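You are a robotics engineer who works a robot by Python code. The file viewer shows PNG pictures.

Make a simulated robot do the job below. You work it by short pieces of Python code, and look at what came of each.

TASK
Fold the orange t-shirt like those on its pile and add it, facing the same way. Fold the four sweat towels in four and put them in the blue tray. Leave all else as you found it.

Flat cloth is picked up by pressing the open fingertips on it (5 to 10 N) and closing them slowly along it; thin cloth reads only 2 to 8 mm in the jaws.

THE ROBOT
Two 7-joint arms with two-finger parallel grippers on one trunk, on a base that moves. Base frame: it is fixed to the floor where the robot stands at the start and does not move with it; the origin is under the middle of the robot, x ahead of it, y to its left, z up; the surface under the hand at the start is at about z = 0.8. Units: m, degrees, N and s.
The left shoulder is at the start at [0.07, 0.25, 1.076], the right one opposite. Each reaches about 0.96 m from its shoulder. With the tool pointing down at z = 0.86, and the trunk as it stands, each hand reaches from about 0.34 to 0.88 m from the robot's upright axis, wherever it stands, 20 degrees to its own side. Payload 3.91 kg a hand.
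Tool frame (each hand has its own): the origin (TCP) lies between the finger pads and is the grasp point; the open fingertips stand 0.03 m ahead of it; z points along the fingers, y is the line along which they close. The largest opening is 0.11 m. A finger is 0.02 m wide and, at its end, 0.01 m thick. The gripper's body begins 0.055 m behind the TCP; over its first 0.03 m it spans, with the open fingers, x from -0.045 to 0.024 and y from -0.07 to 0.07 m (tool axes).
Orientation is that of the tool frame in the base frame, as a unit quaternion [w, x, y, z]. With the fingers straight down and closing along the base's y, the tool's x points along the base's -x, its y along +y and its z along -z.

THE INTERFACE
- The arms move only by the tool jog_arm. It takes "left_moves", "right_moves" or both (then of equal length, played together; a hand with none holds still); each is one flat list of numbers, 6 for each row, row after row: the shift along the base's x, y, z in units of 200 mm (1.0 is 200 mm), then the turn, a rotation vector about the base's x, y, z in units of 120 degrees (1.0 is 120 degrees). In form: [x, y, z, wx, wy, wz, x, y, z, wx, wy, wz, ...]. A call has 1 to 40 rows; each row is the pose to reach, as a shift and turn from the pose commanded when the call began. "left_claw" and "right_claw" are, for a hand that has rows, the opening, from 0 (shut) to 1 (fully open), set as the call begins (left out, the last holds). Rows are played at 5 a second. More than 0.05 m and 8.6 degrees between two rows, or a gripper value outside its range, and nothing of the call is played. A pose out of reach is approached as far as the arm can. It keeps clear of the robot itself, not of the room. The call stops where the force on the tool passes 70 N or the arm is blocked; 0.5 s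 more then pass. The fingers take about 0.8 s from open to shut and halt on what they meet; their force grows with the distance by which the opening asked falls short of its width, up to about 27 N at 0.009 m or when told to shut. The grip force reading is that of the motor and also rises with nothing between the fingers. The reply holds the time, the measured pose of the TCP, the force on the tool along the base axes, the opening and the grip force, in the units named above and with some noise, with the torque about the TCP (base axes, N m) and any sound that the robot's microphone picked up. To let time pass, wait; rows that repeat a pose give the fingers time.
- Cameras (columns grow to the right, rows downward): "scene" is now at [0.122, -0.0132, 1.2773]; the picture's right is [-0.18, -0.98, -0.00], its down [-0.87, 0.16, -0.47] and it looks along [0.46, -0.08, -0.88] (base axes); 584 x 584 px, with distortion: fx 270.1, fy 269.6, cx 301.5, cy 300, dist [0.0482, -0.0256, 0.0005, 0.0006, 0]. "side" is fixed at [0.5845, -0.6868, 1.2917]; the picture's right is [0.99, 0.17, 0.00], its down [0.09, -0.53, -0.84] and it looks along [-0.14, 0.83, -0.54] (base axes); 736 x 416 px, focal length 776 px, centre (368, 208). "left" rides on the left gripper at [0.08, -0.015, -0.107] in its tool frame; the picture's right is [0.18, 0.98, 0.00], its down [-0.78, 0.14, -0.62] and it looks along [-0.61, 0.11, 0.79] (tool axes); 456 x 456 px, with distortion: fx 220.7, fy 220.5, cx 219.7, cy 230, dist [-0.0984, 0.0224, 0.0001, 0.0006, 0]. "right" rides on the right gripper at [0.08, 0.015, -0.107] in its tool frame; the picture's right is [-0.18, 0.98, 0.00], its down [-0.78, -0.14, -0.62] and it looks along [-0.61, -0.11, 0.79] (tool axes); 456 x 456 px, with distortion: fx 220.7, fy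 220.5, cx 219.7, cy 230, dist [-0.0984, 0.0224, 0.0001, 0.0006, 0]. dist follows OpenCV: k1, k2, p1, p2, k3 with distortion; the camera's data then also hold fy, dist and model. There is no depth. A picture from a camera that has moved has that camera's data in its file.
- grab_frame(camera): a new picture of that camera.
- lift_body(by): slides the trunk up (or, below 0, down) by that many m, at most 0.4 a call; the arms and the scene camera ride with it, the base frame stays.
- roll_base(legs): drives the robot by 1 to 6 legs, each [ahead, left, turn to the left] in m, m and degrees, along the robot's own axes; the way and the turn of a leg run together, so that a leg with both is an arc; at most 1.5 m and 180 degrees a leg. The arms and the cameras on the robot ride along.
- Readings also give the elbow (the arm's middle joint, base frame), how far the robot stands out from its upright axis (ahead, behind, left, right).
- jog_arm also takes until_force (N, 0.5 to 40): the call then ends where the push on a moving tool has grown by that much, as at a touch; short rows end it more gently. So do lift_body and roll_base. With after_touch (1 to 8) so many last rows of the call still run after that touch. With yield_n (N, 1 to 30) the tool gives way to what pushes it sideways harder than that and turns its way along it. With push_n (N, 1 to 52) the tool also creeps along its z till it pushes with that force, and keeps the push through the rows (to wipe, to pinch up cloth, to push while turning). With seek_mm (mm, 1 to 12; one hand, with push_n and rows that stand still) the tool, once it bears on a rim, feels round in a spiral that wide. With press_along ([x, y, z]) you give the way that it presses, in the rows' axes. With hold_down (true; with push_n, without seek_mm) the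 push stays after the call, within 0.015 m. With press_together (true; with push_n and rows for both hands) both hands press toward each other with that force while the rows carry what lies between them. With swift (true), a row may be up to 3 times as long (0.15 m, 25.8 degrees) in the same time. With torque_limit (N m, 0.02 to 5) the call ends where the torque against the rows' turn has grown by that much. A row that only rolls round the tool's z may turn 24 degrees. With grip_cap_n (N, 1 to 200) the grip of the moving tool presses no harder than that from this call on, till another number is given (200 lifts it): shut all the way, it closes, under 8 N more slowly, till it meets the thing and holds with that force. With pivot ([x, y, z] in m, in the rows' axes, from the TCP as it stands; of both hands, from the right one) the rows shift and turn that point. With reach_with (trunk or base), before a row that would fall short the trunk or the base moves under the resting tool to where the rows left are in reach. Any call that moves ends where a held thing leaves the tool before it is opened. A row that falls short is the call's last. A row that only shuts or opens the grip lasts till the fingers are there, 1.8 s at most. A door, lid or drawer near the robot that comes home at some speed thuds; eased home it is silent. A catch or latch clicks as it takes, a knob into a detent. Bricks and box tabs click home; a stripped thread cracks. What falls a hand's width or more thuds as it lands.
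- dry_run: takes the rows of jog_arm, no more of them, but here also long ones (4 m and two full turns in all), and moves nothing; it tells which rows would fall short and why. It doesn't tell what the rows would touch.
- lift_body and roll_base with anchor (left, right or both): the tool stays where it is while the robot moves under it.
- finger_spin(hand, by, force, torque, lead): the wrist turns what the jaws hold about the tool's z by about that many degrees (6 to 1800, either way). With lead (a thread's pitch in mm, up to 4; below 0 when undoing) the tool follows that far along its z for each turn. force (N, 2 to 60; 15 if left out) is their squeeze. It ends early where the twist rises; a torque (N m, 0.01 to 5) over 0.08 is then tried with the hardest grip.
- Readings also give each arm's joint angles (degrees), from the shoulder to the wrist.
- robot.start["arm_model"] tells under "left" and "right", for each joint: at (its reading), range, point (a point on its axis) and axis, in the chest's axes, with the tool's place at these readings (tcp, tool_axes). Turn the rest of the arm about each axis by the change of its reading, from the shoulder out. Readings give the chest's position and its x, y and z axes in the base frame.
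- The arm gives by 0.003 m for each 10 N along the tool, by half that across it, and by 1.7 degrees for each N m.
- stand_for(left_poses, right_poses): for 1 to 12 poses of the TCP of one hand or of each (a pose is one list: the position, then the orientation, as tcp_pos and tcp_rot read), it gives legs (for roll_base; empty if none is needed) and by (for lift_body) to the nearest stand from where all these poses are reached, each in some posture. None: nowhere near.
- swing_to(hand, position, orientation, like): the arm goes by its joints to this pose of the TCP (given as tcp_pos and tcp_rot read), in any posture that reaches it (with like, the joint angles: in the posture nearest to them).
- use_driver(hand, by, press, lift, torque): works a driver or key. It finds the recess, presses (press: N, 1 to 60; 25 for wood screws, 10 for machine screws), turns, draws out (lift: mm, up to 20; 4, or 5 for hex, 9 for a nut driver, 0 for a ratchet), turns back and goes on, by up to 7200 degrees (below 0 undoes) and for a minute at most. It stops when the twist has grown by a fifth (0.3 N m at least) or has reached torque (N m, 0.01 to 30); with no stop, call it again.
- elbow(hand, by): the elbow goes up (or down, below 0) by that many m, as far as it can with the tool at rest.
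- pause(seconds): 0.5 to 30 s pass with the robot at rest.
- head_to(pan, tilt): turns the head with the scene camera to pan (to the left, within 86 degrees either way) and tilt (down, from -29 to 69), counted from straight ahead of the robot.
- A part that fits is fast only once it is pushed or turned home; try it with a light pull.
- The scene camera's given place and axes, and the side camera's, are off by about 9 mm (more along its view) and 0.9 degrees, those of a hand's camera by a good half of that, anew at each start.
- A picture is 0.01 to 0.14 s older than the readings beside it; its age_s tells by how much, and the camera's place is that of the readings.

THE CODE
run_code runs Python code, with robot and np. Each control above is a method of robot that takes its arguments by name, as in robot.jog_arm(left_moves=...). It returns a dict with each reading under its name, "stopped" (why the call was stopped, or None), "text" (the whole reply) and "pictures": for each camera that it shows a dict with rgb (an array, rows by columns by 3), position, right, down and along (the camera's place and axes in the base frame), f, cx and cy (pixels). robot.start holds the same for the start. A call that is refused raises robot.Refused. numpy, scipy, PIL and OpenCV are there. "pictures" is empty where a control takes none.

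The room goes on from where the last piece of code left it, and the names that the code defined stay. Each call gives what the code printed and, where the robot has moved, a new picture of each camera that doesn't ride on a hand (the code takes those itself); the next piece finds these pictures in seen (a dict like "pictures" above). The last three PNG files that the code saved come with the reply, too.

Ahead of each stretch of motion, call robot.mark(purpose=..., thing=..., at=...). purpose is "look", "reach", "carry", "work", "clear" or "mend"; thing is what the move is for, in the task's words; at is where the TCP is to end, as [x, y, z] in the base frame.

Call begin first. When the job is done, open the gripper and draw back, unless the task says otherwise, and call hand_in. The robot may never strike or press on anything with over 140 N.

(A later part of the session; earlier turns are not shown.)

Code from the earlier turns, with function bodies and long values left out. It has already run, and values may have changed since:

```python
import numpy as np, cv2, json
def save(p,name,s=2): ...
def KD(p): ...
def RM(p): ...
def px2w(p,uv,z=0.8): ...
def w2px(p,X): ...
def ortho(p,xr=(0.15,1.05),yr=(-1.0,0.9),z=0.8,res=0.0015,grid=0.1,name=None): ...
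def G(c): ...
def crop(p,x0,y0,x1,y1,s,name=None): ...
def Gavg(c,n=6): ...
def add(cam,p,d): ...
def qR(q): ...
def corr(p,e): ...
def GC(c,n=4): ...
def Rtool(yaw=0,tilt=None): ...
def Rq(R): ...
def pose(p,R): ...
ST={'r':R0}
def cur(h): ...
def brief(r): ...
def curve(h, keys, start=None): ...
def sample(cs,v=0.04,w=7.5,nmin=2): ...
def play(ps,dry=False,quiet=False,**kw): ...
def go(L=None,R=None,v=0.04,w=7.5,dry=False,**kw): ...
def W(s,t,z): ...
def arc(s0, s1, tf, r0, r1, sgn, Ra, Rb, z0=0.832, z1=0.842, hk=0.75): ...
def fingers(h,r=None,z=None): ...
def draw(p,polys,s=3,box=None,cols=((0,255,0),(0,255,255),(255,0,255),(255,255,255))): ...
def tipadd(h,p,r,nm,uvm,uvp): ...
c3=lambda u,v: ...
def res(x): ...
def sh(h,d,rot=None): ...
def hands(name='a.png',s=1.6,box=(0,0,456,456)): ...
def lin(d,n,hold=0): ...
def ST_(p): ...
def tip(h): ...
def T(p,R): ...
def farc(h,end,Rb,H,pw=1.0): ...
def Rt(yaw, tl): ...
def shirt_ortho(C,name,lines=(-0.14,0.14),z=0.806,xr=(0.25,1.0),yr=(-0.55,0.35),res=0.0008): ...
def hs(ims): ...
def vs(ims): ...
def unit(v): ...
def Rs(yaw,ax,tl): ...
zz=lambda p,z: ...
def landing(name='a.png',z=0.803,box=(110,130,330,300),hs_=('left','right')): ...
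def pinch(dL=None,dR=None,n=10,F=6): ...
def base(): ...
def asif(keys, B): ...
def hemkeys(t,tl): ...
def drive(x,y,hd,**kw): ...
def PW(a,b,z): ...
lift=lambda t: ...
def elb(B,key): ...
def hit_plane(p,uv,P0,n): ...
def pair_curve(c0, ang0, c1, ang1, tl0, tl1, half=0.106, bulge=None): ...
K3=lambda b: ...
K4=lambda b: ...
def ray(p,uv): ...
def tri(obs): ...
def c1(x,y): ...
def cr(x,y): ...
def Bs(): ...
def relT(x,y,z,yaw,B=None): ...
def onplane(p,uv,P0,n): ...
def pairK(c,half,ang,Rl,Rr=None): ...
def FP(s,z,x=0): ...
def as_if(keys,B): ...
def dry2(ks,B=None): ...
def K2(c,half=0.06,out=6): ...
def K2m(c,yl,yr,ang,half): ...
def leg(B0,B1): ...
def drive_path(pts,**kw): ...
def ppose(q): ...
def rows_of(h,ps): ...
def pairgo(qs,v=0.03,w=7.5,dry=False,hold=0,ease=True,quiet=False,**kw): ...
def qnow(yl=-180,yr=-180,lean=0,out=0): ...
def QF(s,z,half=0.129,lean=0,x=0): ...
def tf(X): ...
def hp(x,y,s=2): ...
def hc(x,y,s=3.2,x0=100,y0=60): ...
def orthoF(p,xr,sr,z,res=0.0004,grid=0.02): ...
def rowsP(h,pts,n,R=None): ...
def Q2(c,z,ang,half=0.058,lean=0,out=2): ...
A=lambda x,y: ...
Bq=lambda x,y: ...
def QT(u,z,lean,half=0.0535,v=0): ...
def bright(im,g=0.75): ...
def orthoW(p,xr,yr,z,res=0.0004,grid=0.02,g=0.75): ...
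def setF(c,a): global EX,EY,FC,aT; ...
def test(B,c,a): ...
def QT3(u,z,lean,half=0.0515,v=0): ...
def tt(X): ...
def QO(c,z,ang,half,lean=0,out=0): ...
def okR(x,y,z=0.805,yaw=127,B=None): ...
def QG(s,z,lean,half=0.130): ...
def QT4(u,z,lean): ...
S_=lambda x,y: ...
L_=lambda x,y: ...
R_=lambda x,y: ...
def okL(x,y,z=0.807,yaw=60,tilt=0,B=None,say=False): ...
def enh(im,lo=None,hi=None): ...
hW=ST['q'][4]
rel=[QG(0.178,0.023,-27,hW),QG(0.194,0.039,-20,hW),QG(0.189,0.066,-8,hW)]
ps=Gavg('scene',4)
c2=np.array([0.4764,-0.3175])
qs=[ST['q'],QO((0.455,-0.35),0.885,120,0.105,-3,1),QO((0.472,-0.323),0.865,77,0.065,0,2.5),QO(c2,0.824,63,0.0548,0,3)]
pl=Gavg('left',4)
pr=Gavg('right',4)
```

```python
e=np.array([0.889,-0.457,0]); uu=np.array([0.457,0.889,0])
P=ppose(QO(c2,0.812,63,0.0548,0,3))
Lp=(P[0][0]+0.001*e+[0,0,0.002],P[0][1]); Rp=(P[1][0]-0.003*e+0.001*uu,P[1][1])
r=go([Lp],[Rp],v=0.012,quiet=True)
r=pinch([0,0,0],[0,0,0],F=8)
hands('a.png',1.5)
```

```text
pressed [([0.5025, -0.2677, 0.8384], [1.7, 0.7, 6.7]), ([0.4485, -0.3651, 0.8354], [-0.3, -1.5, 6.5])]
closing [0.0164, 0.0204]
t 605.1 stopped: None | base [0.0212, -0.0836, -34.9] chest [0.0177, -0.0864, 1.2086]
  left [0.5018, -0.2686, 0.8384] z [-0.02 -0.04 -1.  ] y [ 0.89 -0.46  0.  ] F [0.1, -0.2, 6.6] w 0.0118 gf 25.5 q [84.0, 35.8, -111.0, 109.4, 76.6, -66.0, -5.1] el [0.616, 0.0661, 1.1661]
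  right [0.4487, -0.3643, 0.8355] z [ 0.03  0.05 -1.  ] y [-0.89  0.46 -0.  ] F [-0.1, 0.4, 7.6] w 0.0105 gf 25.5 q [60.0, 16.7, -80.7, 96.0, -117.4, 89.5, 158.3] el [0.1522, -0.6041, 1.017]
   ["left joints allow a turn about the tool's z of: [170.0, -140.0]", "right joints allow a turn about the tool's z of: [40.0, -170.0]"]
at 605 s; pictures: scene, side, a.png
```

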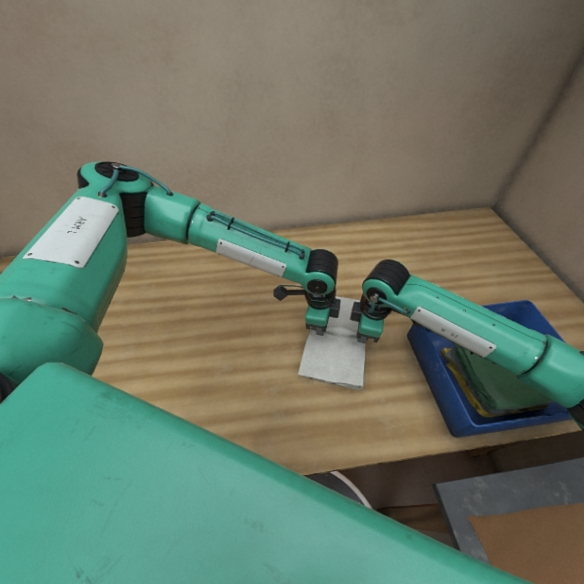

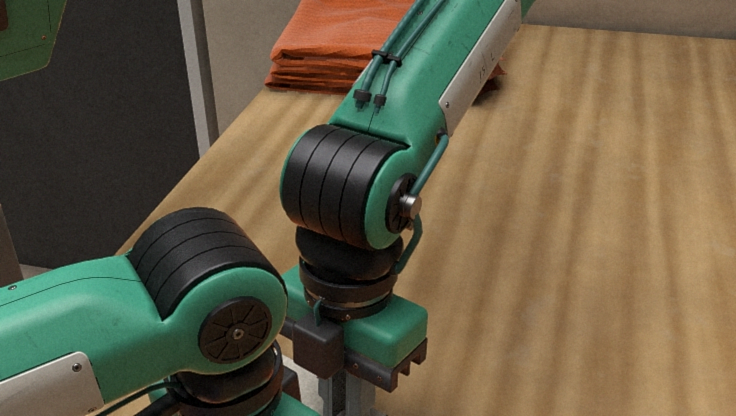

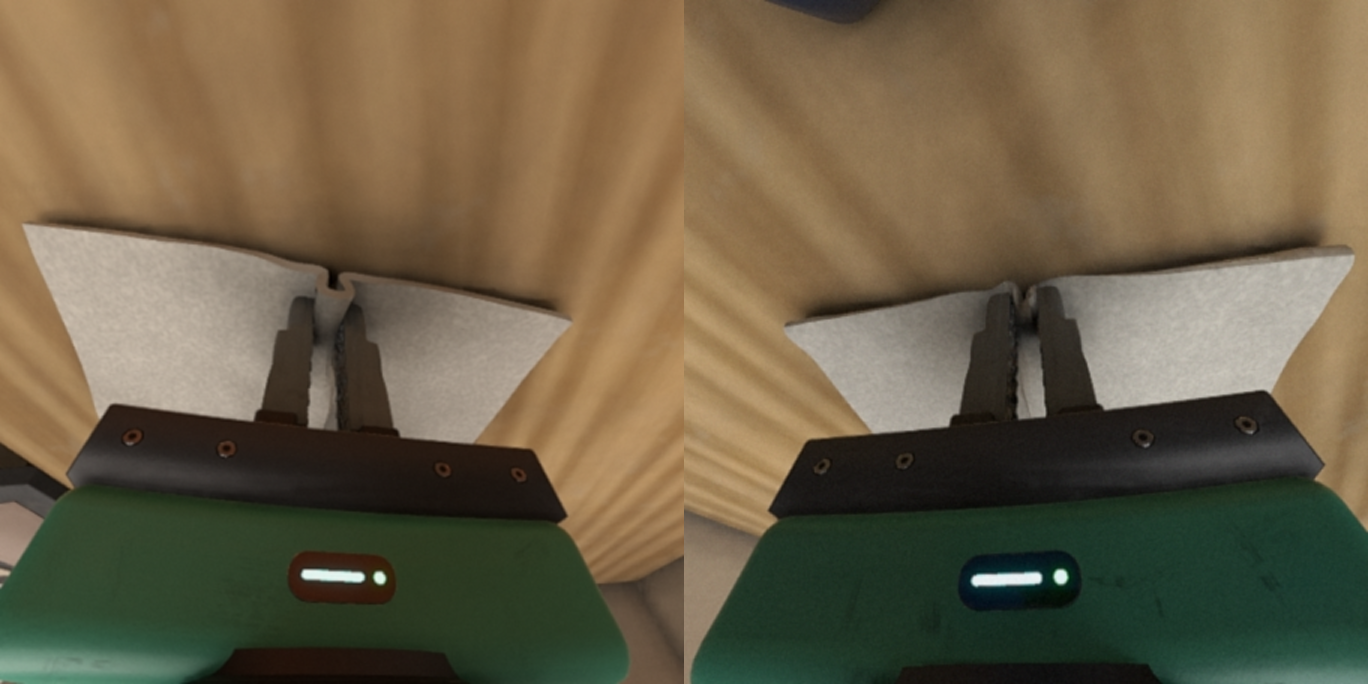

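```python
tl,tr=tip('left'),tip('right'); c=(tl+tr)/2; d=tl-tr; a0=np.degrees(np.arctan2(d[1],d[0])); h0=np.linalg.norm(d[:2])/2
q0=np.array([c[0],c[1],c[2],a0,h0,0,-117-a0,63-360-a0,3]); print(q0)
q1=q0.copy(); q1[2]=0.88; q1[3]+=1; q1[4]=h0-0.001; q1[6:8]=(q0[6:8]+[-180,-360])/2
hG=h0-0.0015
q2=np.array([c[0]-0.003,c[1]-0.006,0.985,a0+6,hG,0,-180,-360,3])
qa=[q0,q1,q2]; qb=[[0.455,-0.36,1.06,72,hG,0,-180,-360,3],[0.41,-0.47,1.095,79,hG,-2,-180,-360,3],QT4(0.06,0.285,-6),QT4(0.072,0.232,-14)]
robot.mark(purpose='carry',thing='white sweat towel',at=[float(x) for x in ppose(QT4(-0.064,0.095,-3))[1][0]])
if pairgo(qa+qb,v=0.026,w=6,dry=True): pairgo(qa+qb,v=0.026,w=6)
pl=Gavg('left',2); pr=Gavg('right',2); ps=Gavg('scene',3)
save(ps['rgb'][230:430,400:584],'a.png',4.5)
save(np.hstack([pl['rgb'][60:260,110:310],bright(pr['rgb'][60:260,130:330],0.8)]),'b.png',3)
```

```text
[ 4.75387827e-01 -3.16330829e-01  8.06994918e-01  6.08939437e+01
  5.30931999e-02  0.00000000e+00 -1.77893944e+02 -3.57893944e+02
  3.00000000e+00]
DRY 26 every row is in reach
t 611.3 stopped: None | base [0.0212, -0.0837, -34.9] chest [0.0179, -0.0884, 1.2086]
  left [0.3725, -0.5612, 1.0634] z [ 0.24 -0.08 -0.97] y [ 0.97 -0.09  0.24] F [0.3, -0.8, 0.4] w 0.0113 gf 23.7 q [105.7, -9.9, -102.8, 75.6, 94.7, -81.8, 23.9] el [0.4761, -0.2099, 1.3101]
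  right [0.3626, -0.6673, 1.0629] z [ 0.25  0.02 -0.97] y [-0.97  0.09 -0.24] F [0.0, 0.1, -0.9] w 0.0092 gf 23.0 q [81.6, 53.8, -72.9, 102.6, -94.8, 86.9, 107.6] el [-0.0441, -0.7291, 1.1769]
   ["left joints allow a turn about the tool's z of: [160.0, -150.0]", "right joints allow a turn about the tool's z of: [60.0, -170.0]"]
at 611 s; pictures: scene, side, a.png, b.png
```

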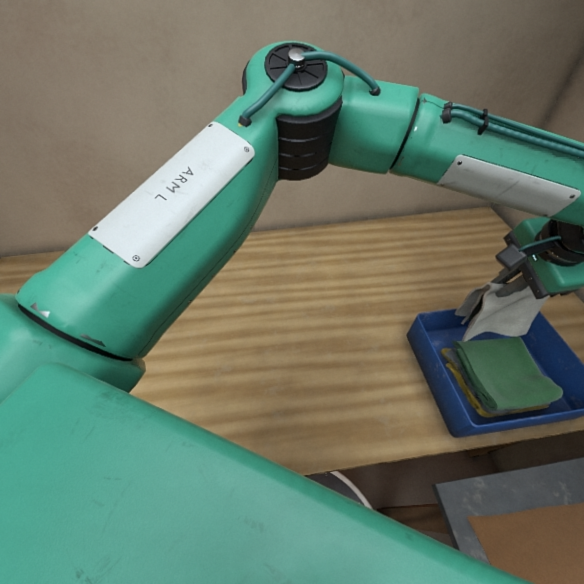

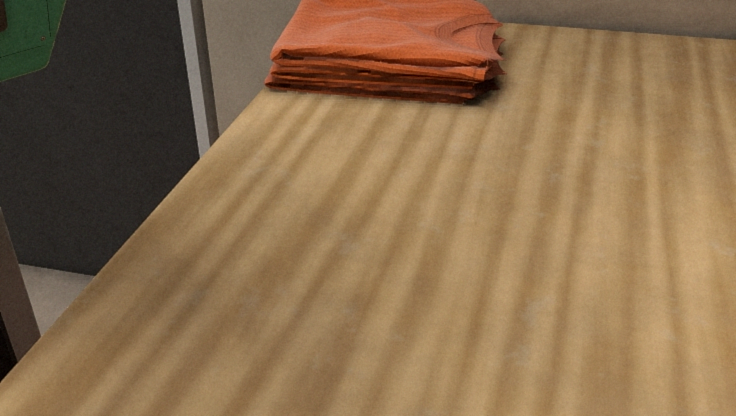

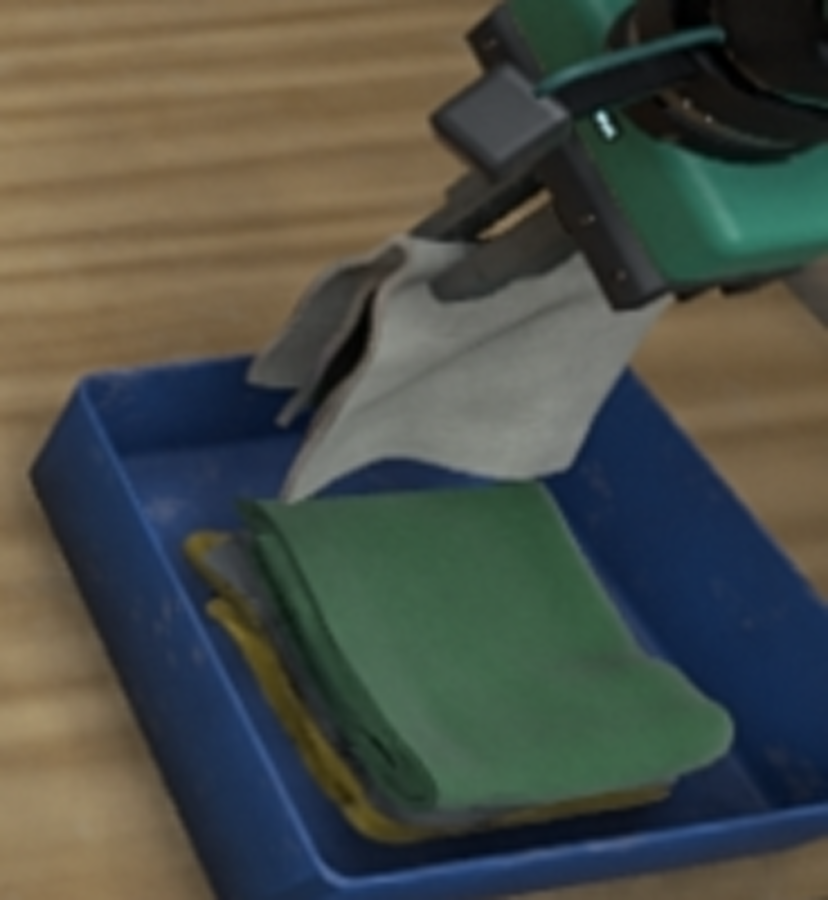

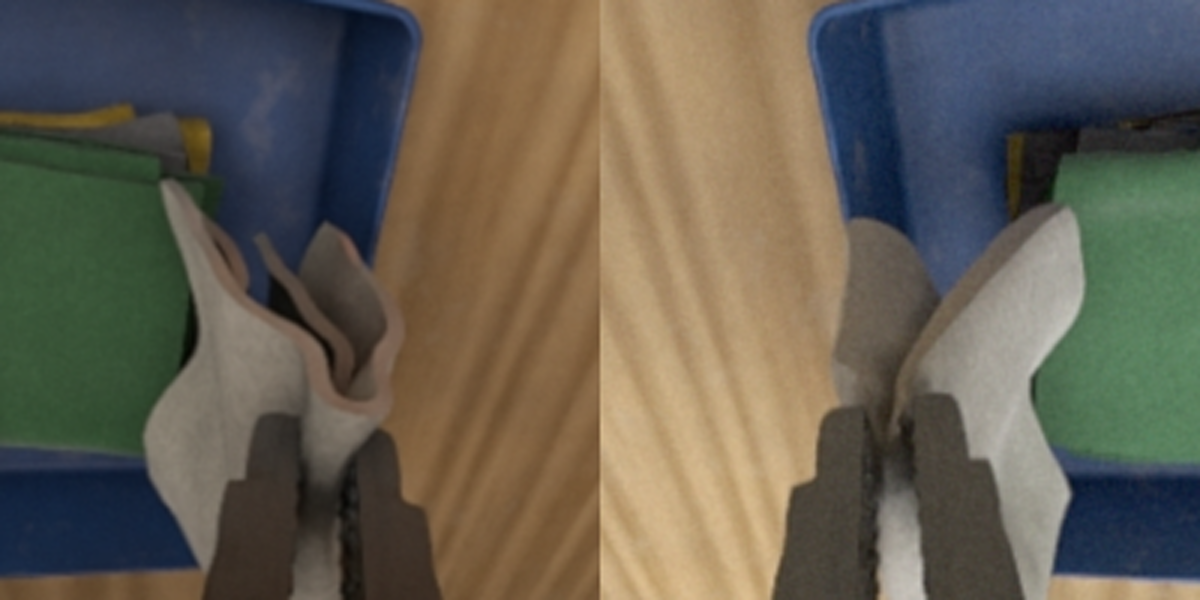

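```python
S_=lambda x,y:(400+x/4.5,230+y/4.5)
for nm,o in [('lead L',[(pl,L_(165,182)),(ps,S_(283,498))]),('inner trail L',[(pl,L_(260,236)),(ps,S_(282,424))]),('trail L',[(pl,L_(327,224)),(ps,S_(249,379))]),('lead R',[(pr,R_(1068,207)),(ps,S_(566,470))]),('green top L',[(pl,L_(205,182)),(ps,S_(256,502))]),('green top R',[(pr,R_(1064,158)),(ps,S_(540,485))])]:
    a=tri(o); print(nm,tt(a[0]),a[1])
pl2=pl;pr2=pr
save(np.hstack([bright(pl['rgb'][40:280,0:240],0.8),bright(pr['rgb'][40:280,216:456],0.7)]),'b.png',2.8)
```

```text
lead L [0.04  0.063 0.087] [0.0017 0.0017]
inner trail L [0.077 0.047 0.093] [0.0014 0.0014]
trail L [0.101 0.057 0.101] [0.0008 0.0008]
lead R [ 0.029 -0.062  0.104] [0.0014 0.0014]
green top L [0.058 0.053 0.052] [0.0002 0.0002]
green top R [ 0.033 -0.071  0.078] [0.0038 0.0038]
at 611 s; pictures: b.png
```

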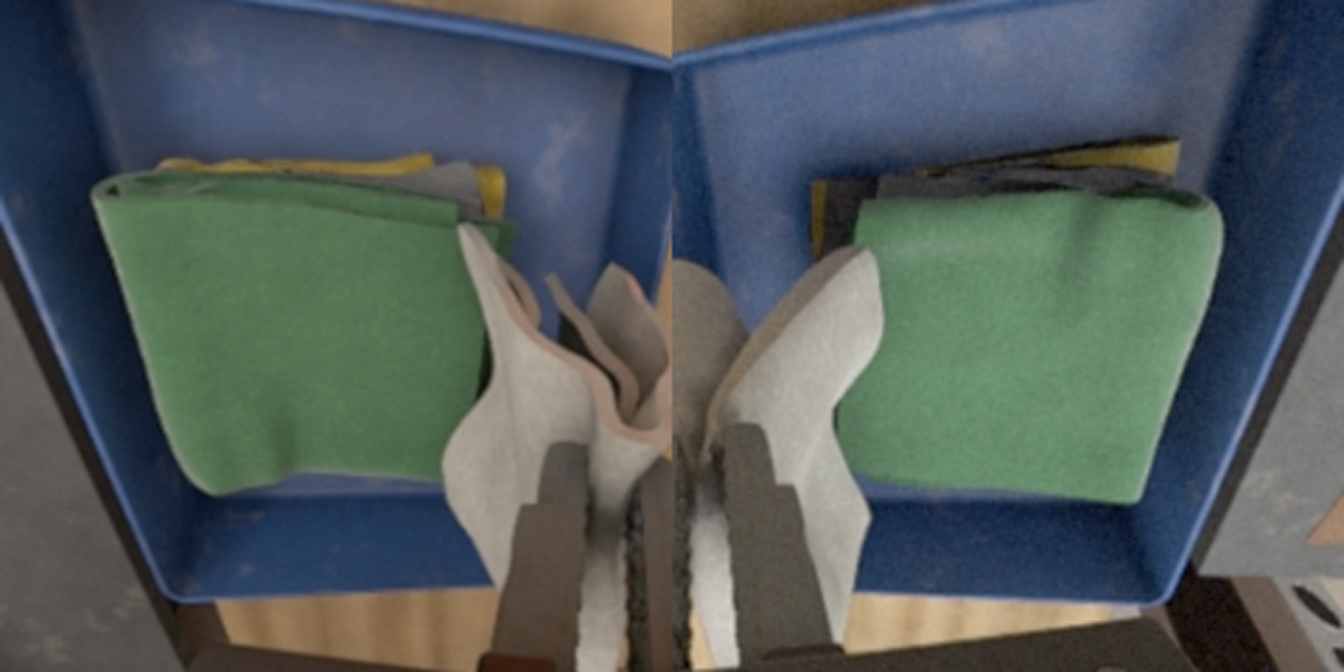

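```python
Lq=lambda x,y:(x/2.8,40+y/2.8); Rq=lambda x,y:(216+(x-672)/2.8,40+y/2.8)
for nm,o in [('fold L',[(pl,Lq(100,190)),(pr,Rq(1138,498))]),('fold L s',[(pl,Lq(100,190)),(ps,S_(437,797))]),('fold R',[(pl,Lq(210,488)),(pr,Rq(1212,208))]),('fold R s',[(pr,Rq(1212,208)),(ps,S_(728,735))])]:
    a=tri(o); print(nm,tt(a[0]),a[1])
```

```text
fold L [-0.094  0.065  0.091] [0.0055 0.0055]
fold L s [-0.096  0.061  0.072] [0.0005 0.0005]
fold R [-0.084 -0.066  0.097] [0.0057 0.0057]
fold R s [-0.092 -0.063  0.089] [0.001 0.001]
at 611 s; pictures: none, as the robot has not moved
```

```python
qs=[ST['q'],QT4(0.086,0.214,-19),QT4(0.080,0.203,-20),QT4(0.052,0.198,-18),QT4(0.02,0.187,-15),QT4(-0.01,0.167,-13),QT4(-0.04,0.136,-9),QT4(-0.058,0.112,-5),QT4(-0.067,0.099,-3)]
if pairgo(qs,v=0.014,w=6,dry=True): pairgo(qs,v=0.014,w=6)
pl=G('left'); pr=G('right'); ps=G('scene')
save(ps['rgb'][260:460,400:584],'a.png',4.5)
save(np.hstack([bright(pl['rgb'][40:300,110:410],0.9),bright(pr['rgb'][40:300,30:330],0.8)]),'b.png',2.2)
```

```text
DRY 18 every row is in reach
t 616.6 stopped: None | base [0.0212, -0.0837, -34.9] chest [0.0175, -0.0882, 1.2095]
  left [0.2397, -0.5484, 0.9355] z [ 0.06 -0.05 -1.  ] y [ 0.99 -0.09  0.06] F [0.7, -2.1, 0.2] w 0.0113 gf 24.2 q [93.3, -17.7, -106.0, 78.8, 92.0, -73.8, 36.4] el [0.444, -0.252, 1.225]
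  right [0.23, -0.6542, 0.9347] z [ 0.06  0.06 -1.  ] y [-0.99  0.09 -0.05] F [0.2, 1.2, -0.8] w 0.0088 gf 21.4 q [68.2, 67.5, -77.3, 115.1, -98.3, 82.9, 106.6] el [-0.147, -0.719, 1.1499]
   ["left joints allow a turn about the tool's z of: [170.0, -130.0]", "right joints allow a turn about the tool's z of: [60.0, -170.0]"]
at 617 s; pictures: scene, side, a.png, b.png
```

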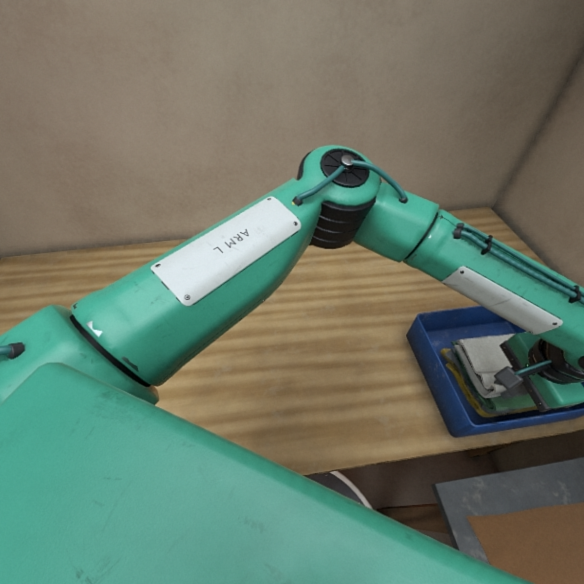

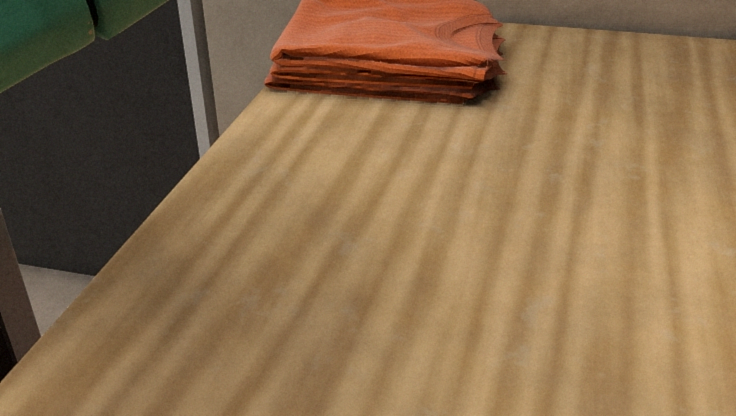

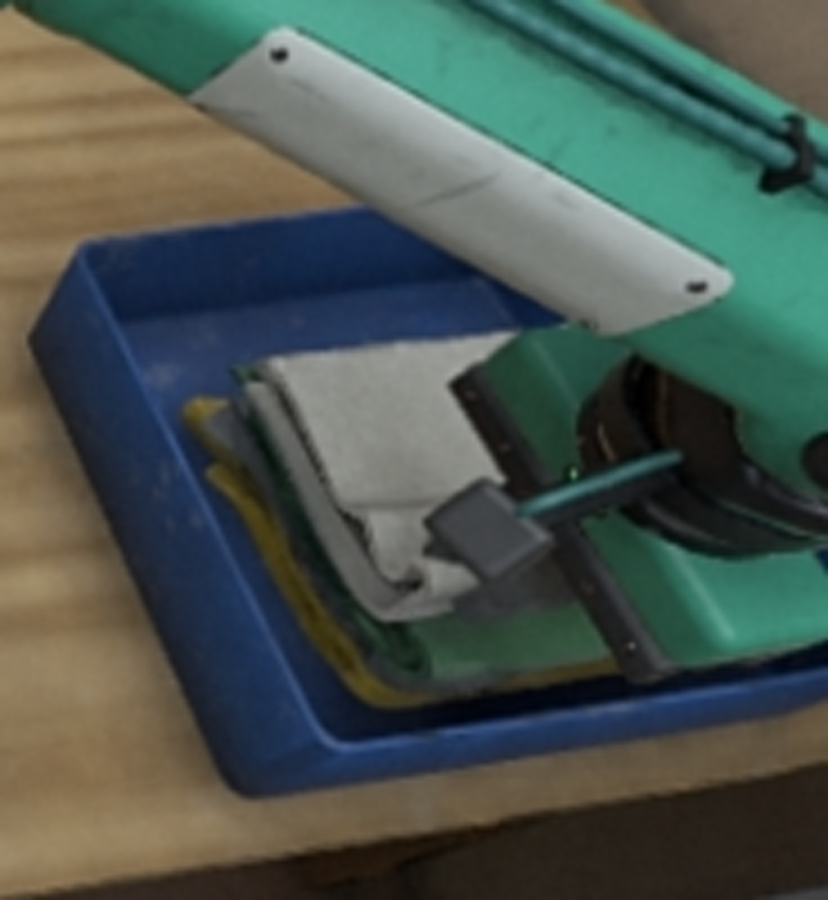

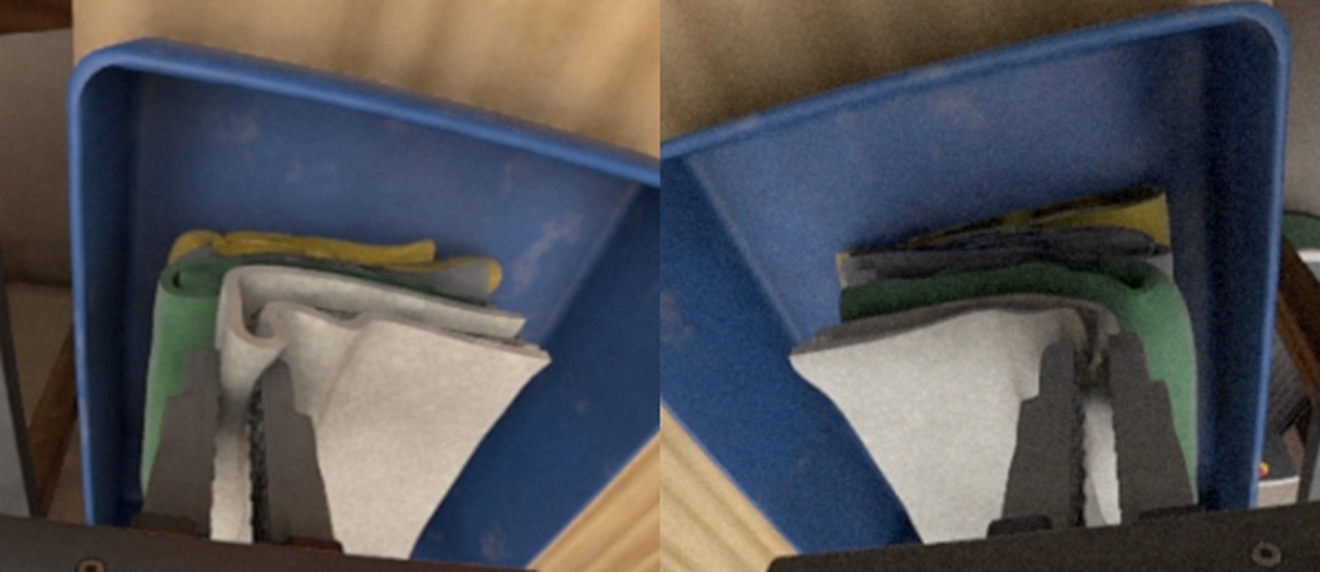

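```python
qs=[ST['q'],QT4(-0.073,0.100,-2),QT4(-0.082,0.109,0),QT4(-0.082,0.133,0)]
robot.mark(purpose='clear',thing='white sweat towel',at=[float(x) for x in ppose(QT4(-0.07,0.2,0))[1][0]])
pairgo(qs,v=0.007,w=6,left_claw=0.3,right_claw=0.3)
pl=Gavg('left',2); pr=Gavg('right',2); ps=Gavg('scene',3)
save(np.hstack([bright(pl['rgb'][40:300,110:410],0.9),bright(pr['rgb'][40:300,30:330],0.8)]),'a.png',2.2)
save(ps['rgb'][260:460,400:584],'b.png',4.5)
```

```text
t 618.9 stopped: None | base [0.0212, -0.0837, -34.9] chest [0.0174, -0.0881, 1.2098]
  left [0.227, -0.546, 0.9683] z [-0.01 -0.05 -1.  ] y [ 1.   -0.1  -0.01] F [0.4, 0.3, -0.3] w 0.0334 gf 0.1 q [94.9, -16.6, -102.4, 80.4, 95.4, -74.5, 35.7] el [0.4489, -0.2471, 1.2369]
  right [0.2164, -0.6529, 0.9699] z [ 0.01  0.05 -1.  ] y [-1.    0.09 -0.  ] F [0.0, -1.1, -0.6] w 0.033 gf 0.1 q [71.1, 68.6, -75.4, 116.9, -95.0, 89.3, 107.8] el [-0.1521, -0.7199, 1.161]
   ["left joints allow a turn about the tool's z of: [170.0, -140.0]", "right joints allow a turn about the tool's z of: [60.0, -170.0]"]
at 619 s; pictures: scene, side, a.png, b.png
```

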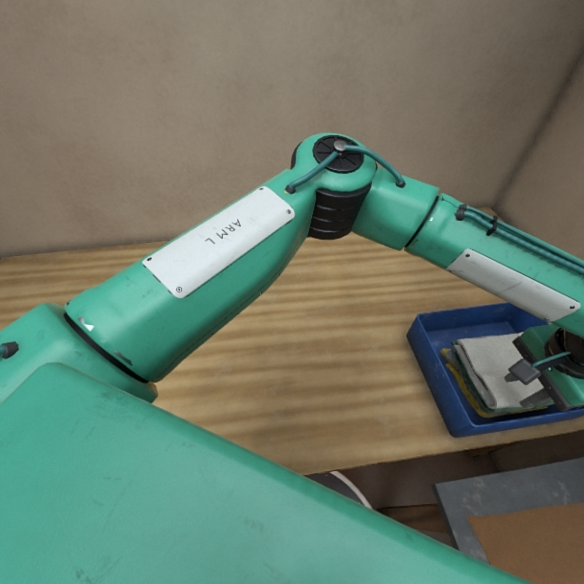

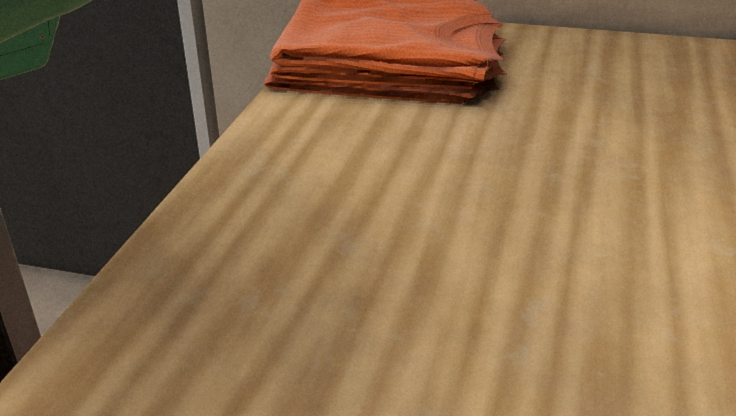

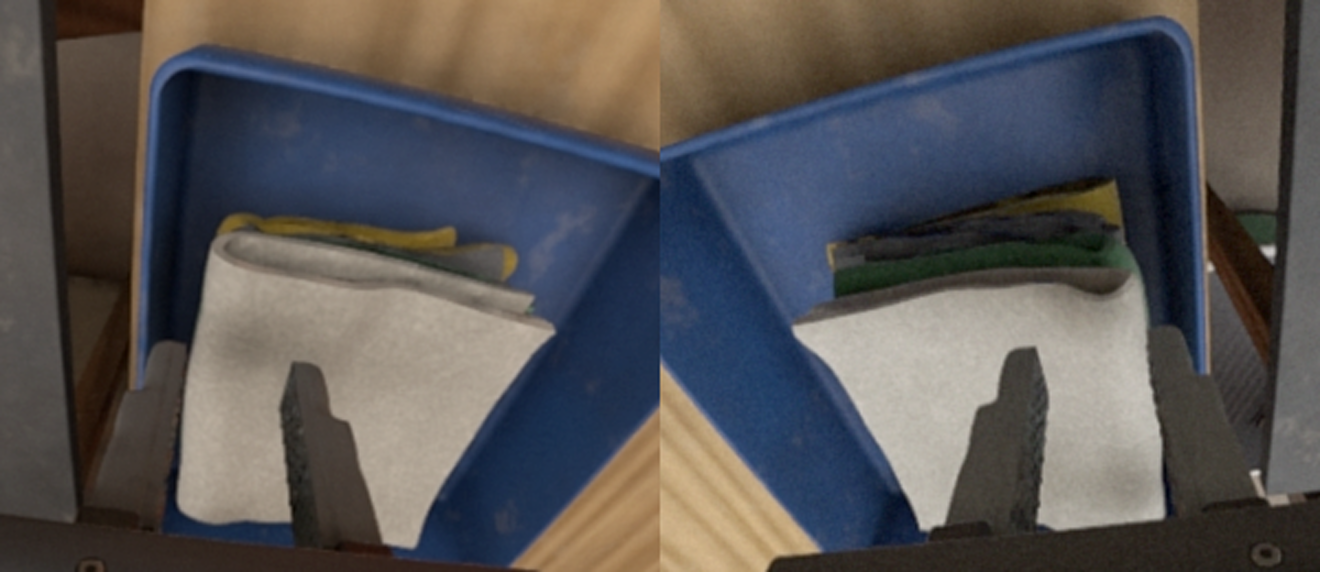

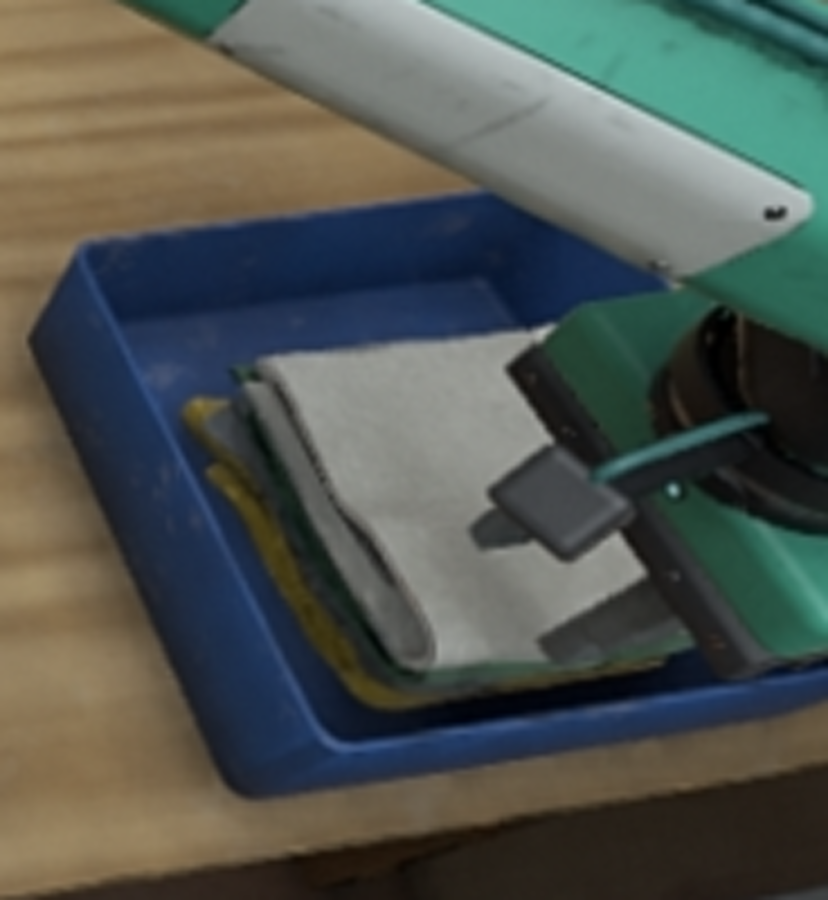

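```python
La,Ra=ppose(QT4(-0.075,0.2,0))
Lk=[La,T([0.34,-0.40,1.06],Rt(-85,0)),T([0.50,-0.08,1.07],Rt(-60,0))]
Rk=[Ra,T([0.19,-0.65,1.07],Rt(88,0)),T([0.15,-0.63,1.10],Rt(92,0))]
r=go(Lk,Rk,v=0.042,w=8,dry=True)
if 'every row' in r['text']:
    robot.mark(purpose='clear',thing='white sweat towel',at=[0.50,-0.08,1.10])
    r=go(Lk,Rk,v=0.042,w=8,left_claw=1,right_claw=1)
ps=Gavg('scene',6); sd=Gavg('side',6); pr=Gavg('right',4)
save(ps['rgb'][280:460,400:584],'a.png',5); save(bright(sd['rgb'][0:120,250:520],0.9),'b.png',4.5); save(bright(pr['rgb'],0.75),'c.png',1.8)
```

```text
DRY 17 every row is in reach
t 623.5 stopped: None | base [0.0212, -0.0836, -34.9] chest [0.0176, -0.0868, 1.209]
  left [0.5, -0.0788, 1.1003] z [-0.  0. -1.] y [ 0.87  0.5  -0.  ] F [0.5, 0.3, -0.3] w 0.1094 gf 0.0 q [112.6, 68.4, -99.3, 135.1, 104.3, -92.4, 41.1] el [0.5531, 0.288, 1.2689]
  right [0.1498, -0.6298, 1.1292] z [-0.01 -0.   -1.  ] y [-1.   -0.03  0.01] F [-0.4, -1.1, -0.3] w 0.11 gf 0.0 q [86.3, 75.7, -66.3, 126.0, -78.6, 107.0, 105.0] el [-0.1941, -0.7113, 1.209]
   ["left joints allow a turn about the tool's z of: [210.0, -130.0]", "right joints allow a turn about the tool's z of: [60.0, -270.0]"]
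at 624 s; pictures: scene, side, a.png, b.png, c.png
```

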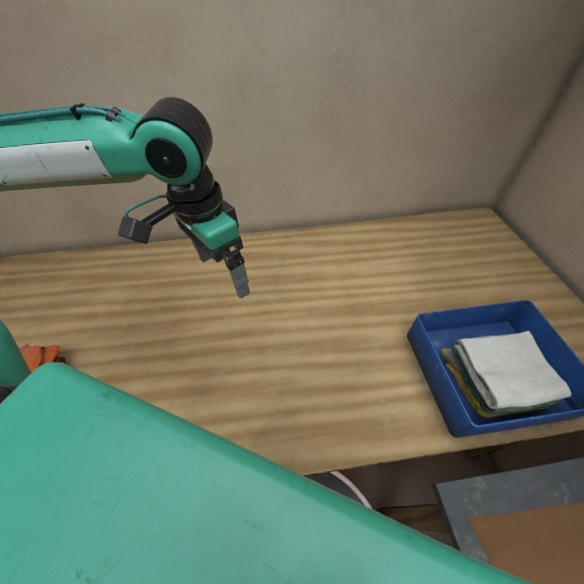

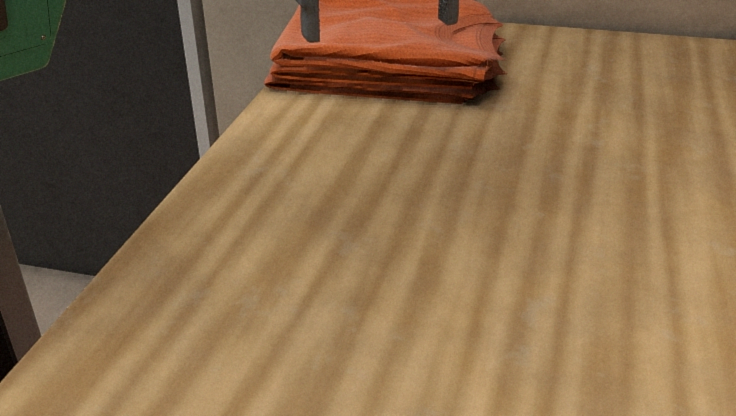

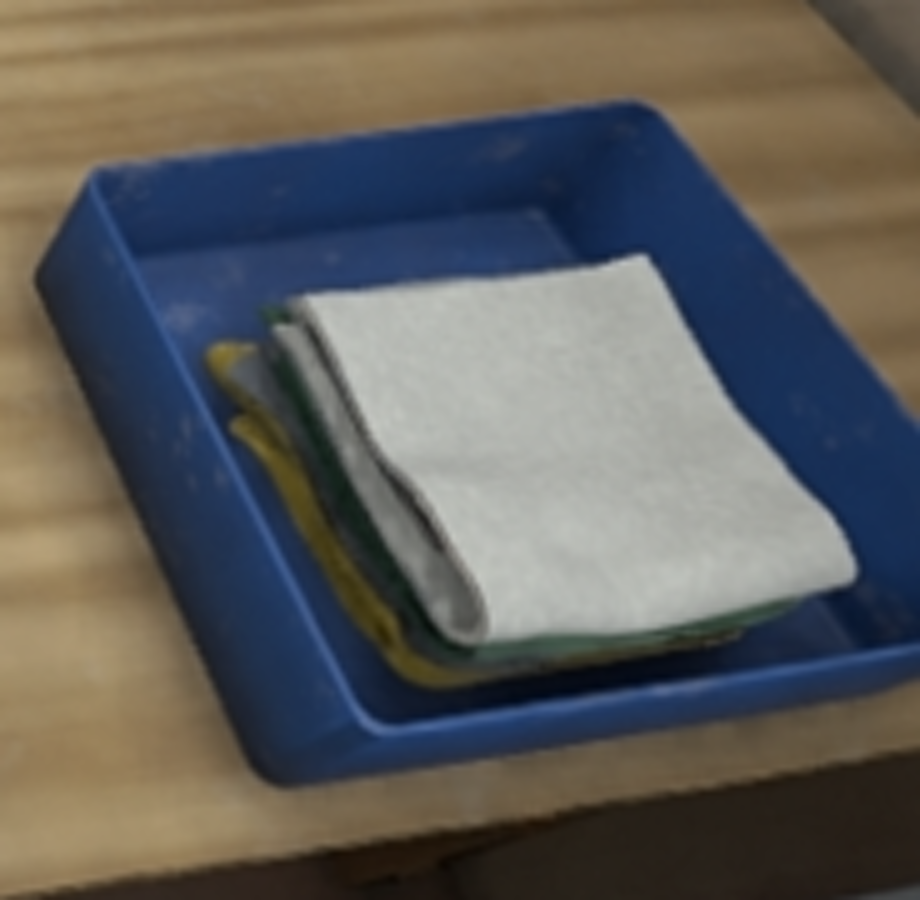

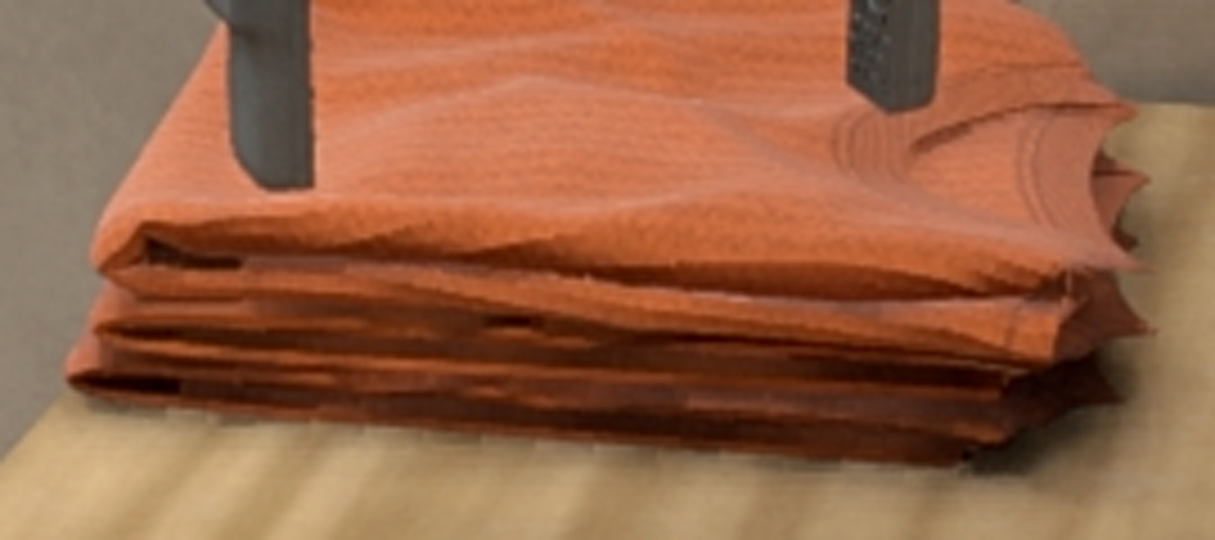

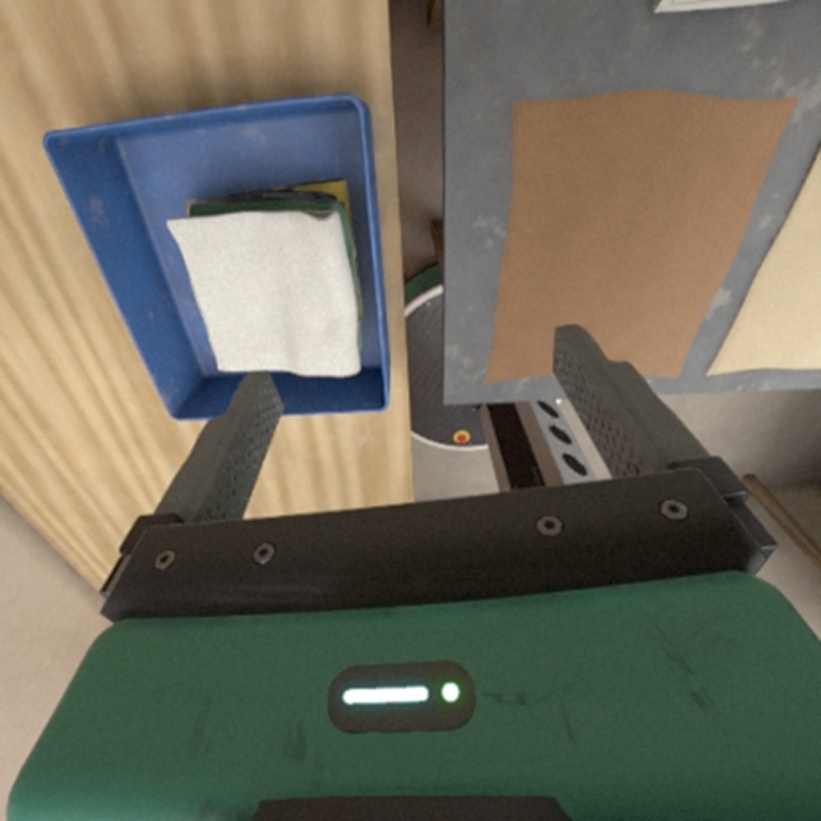

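Request:
hand_in()

```text
Handed in.
```

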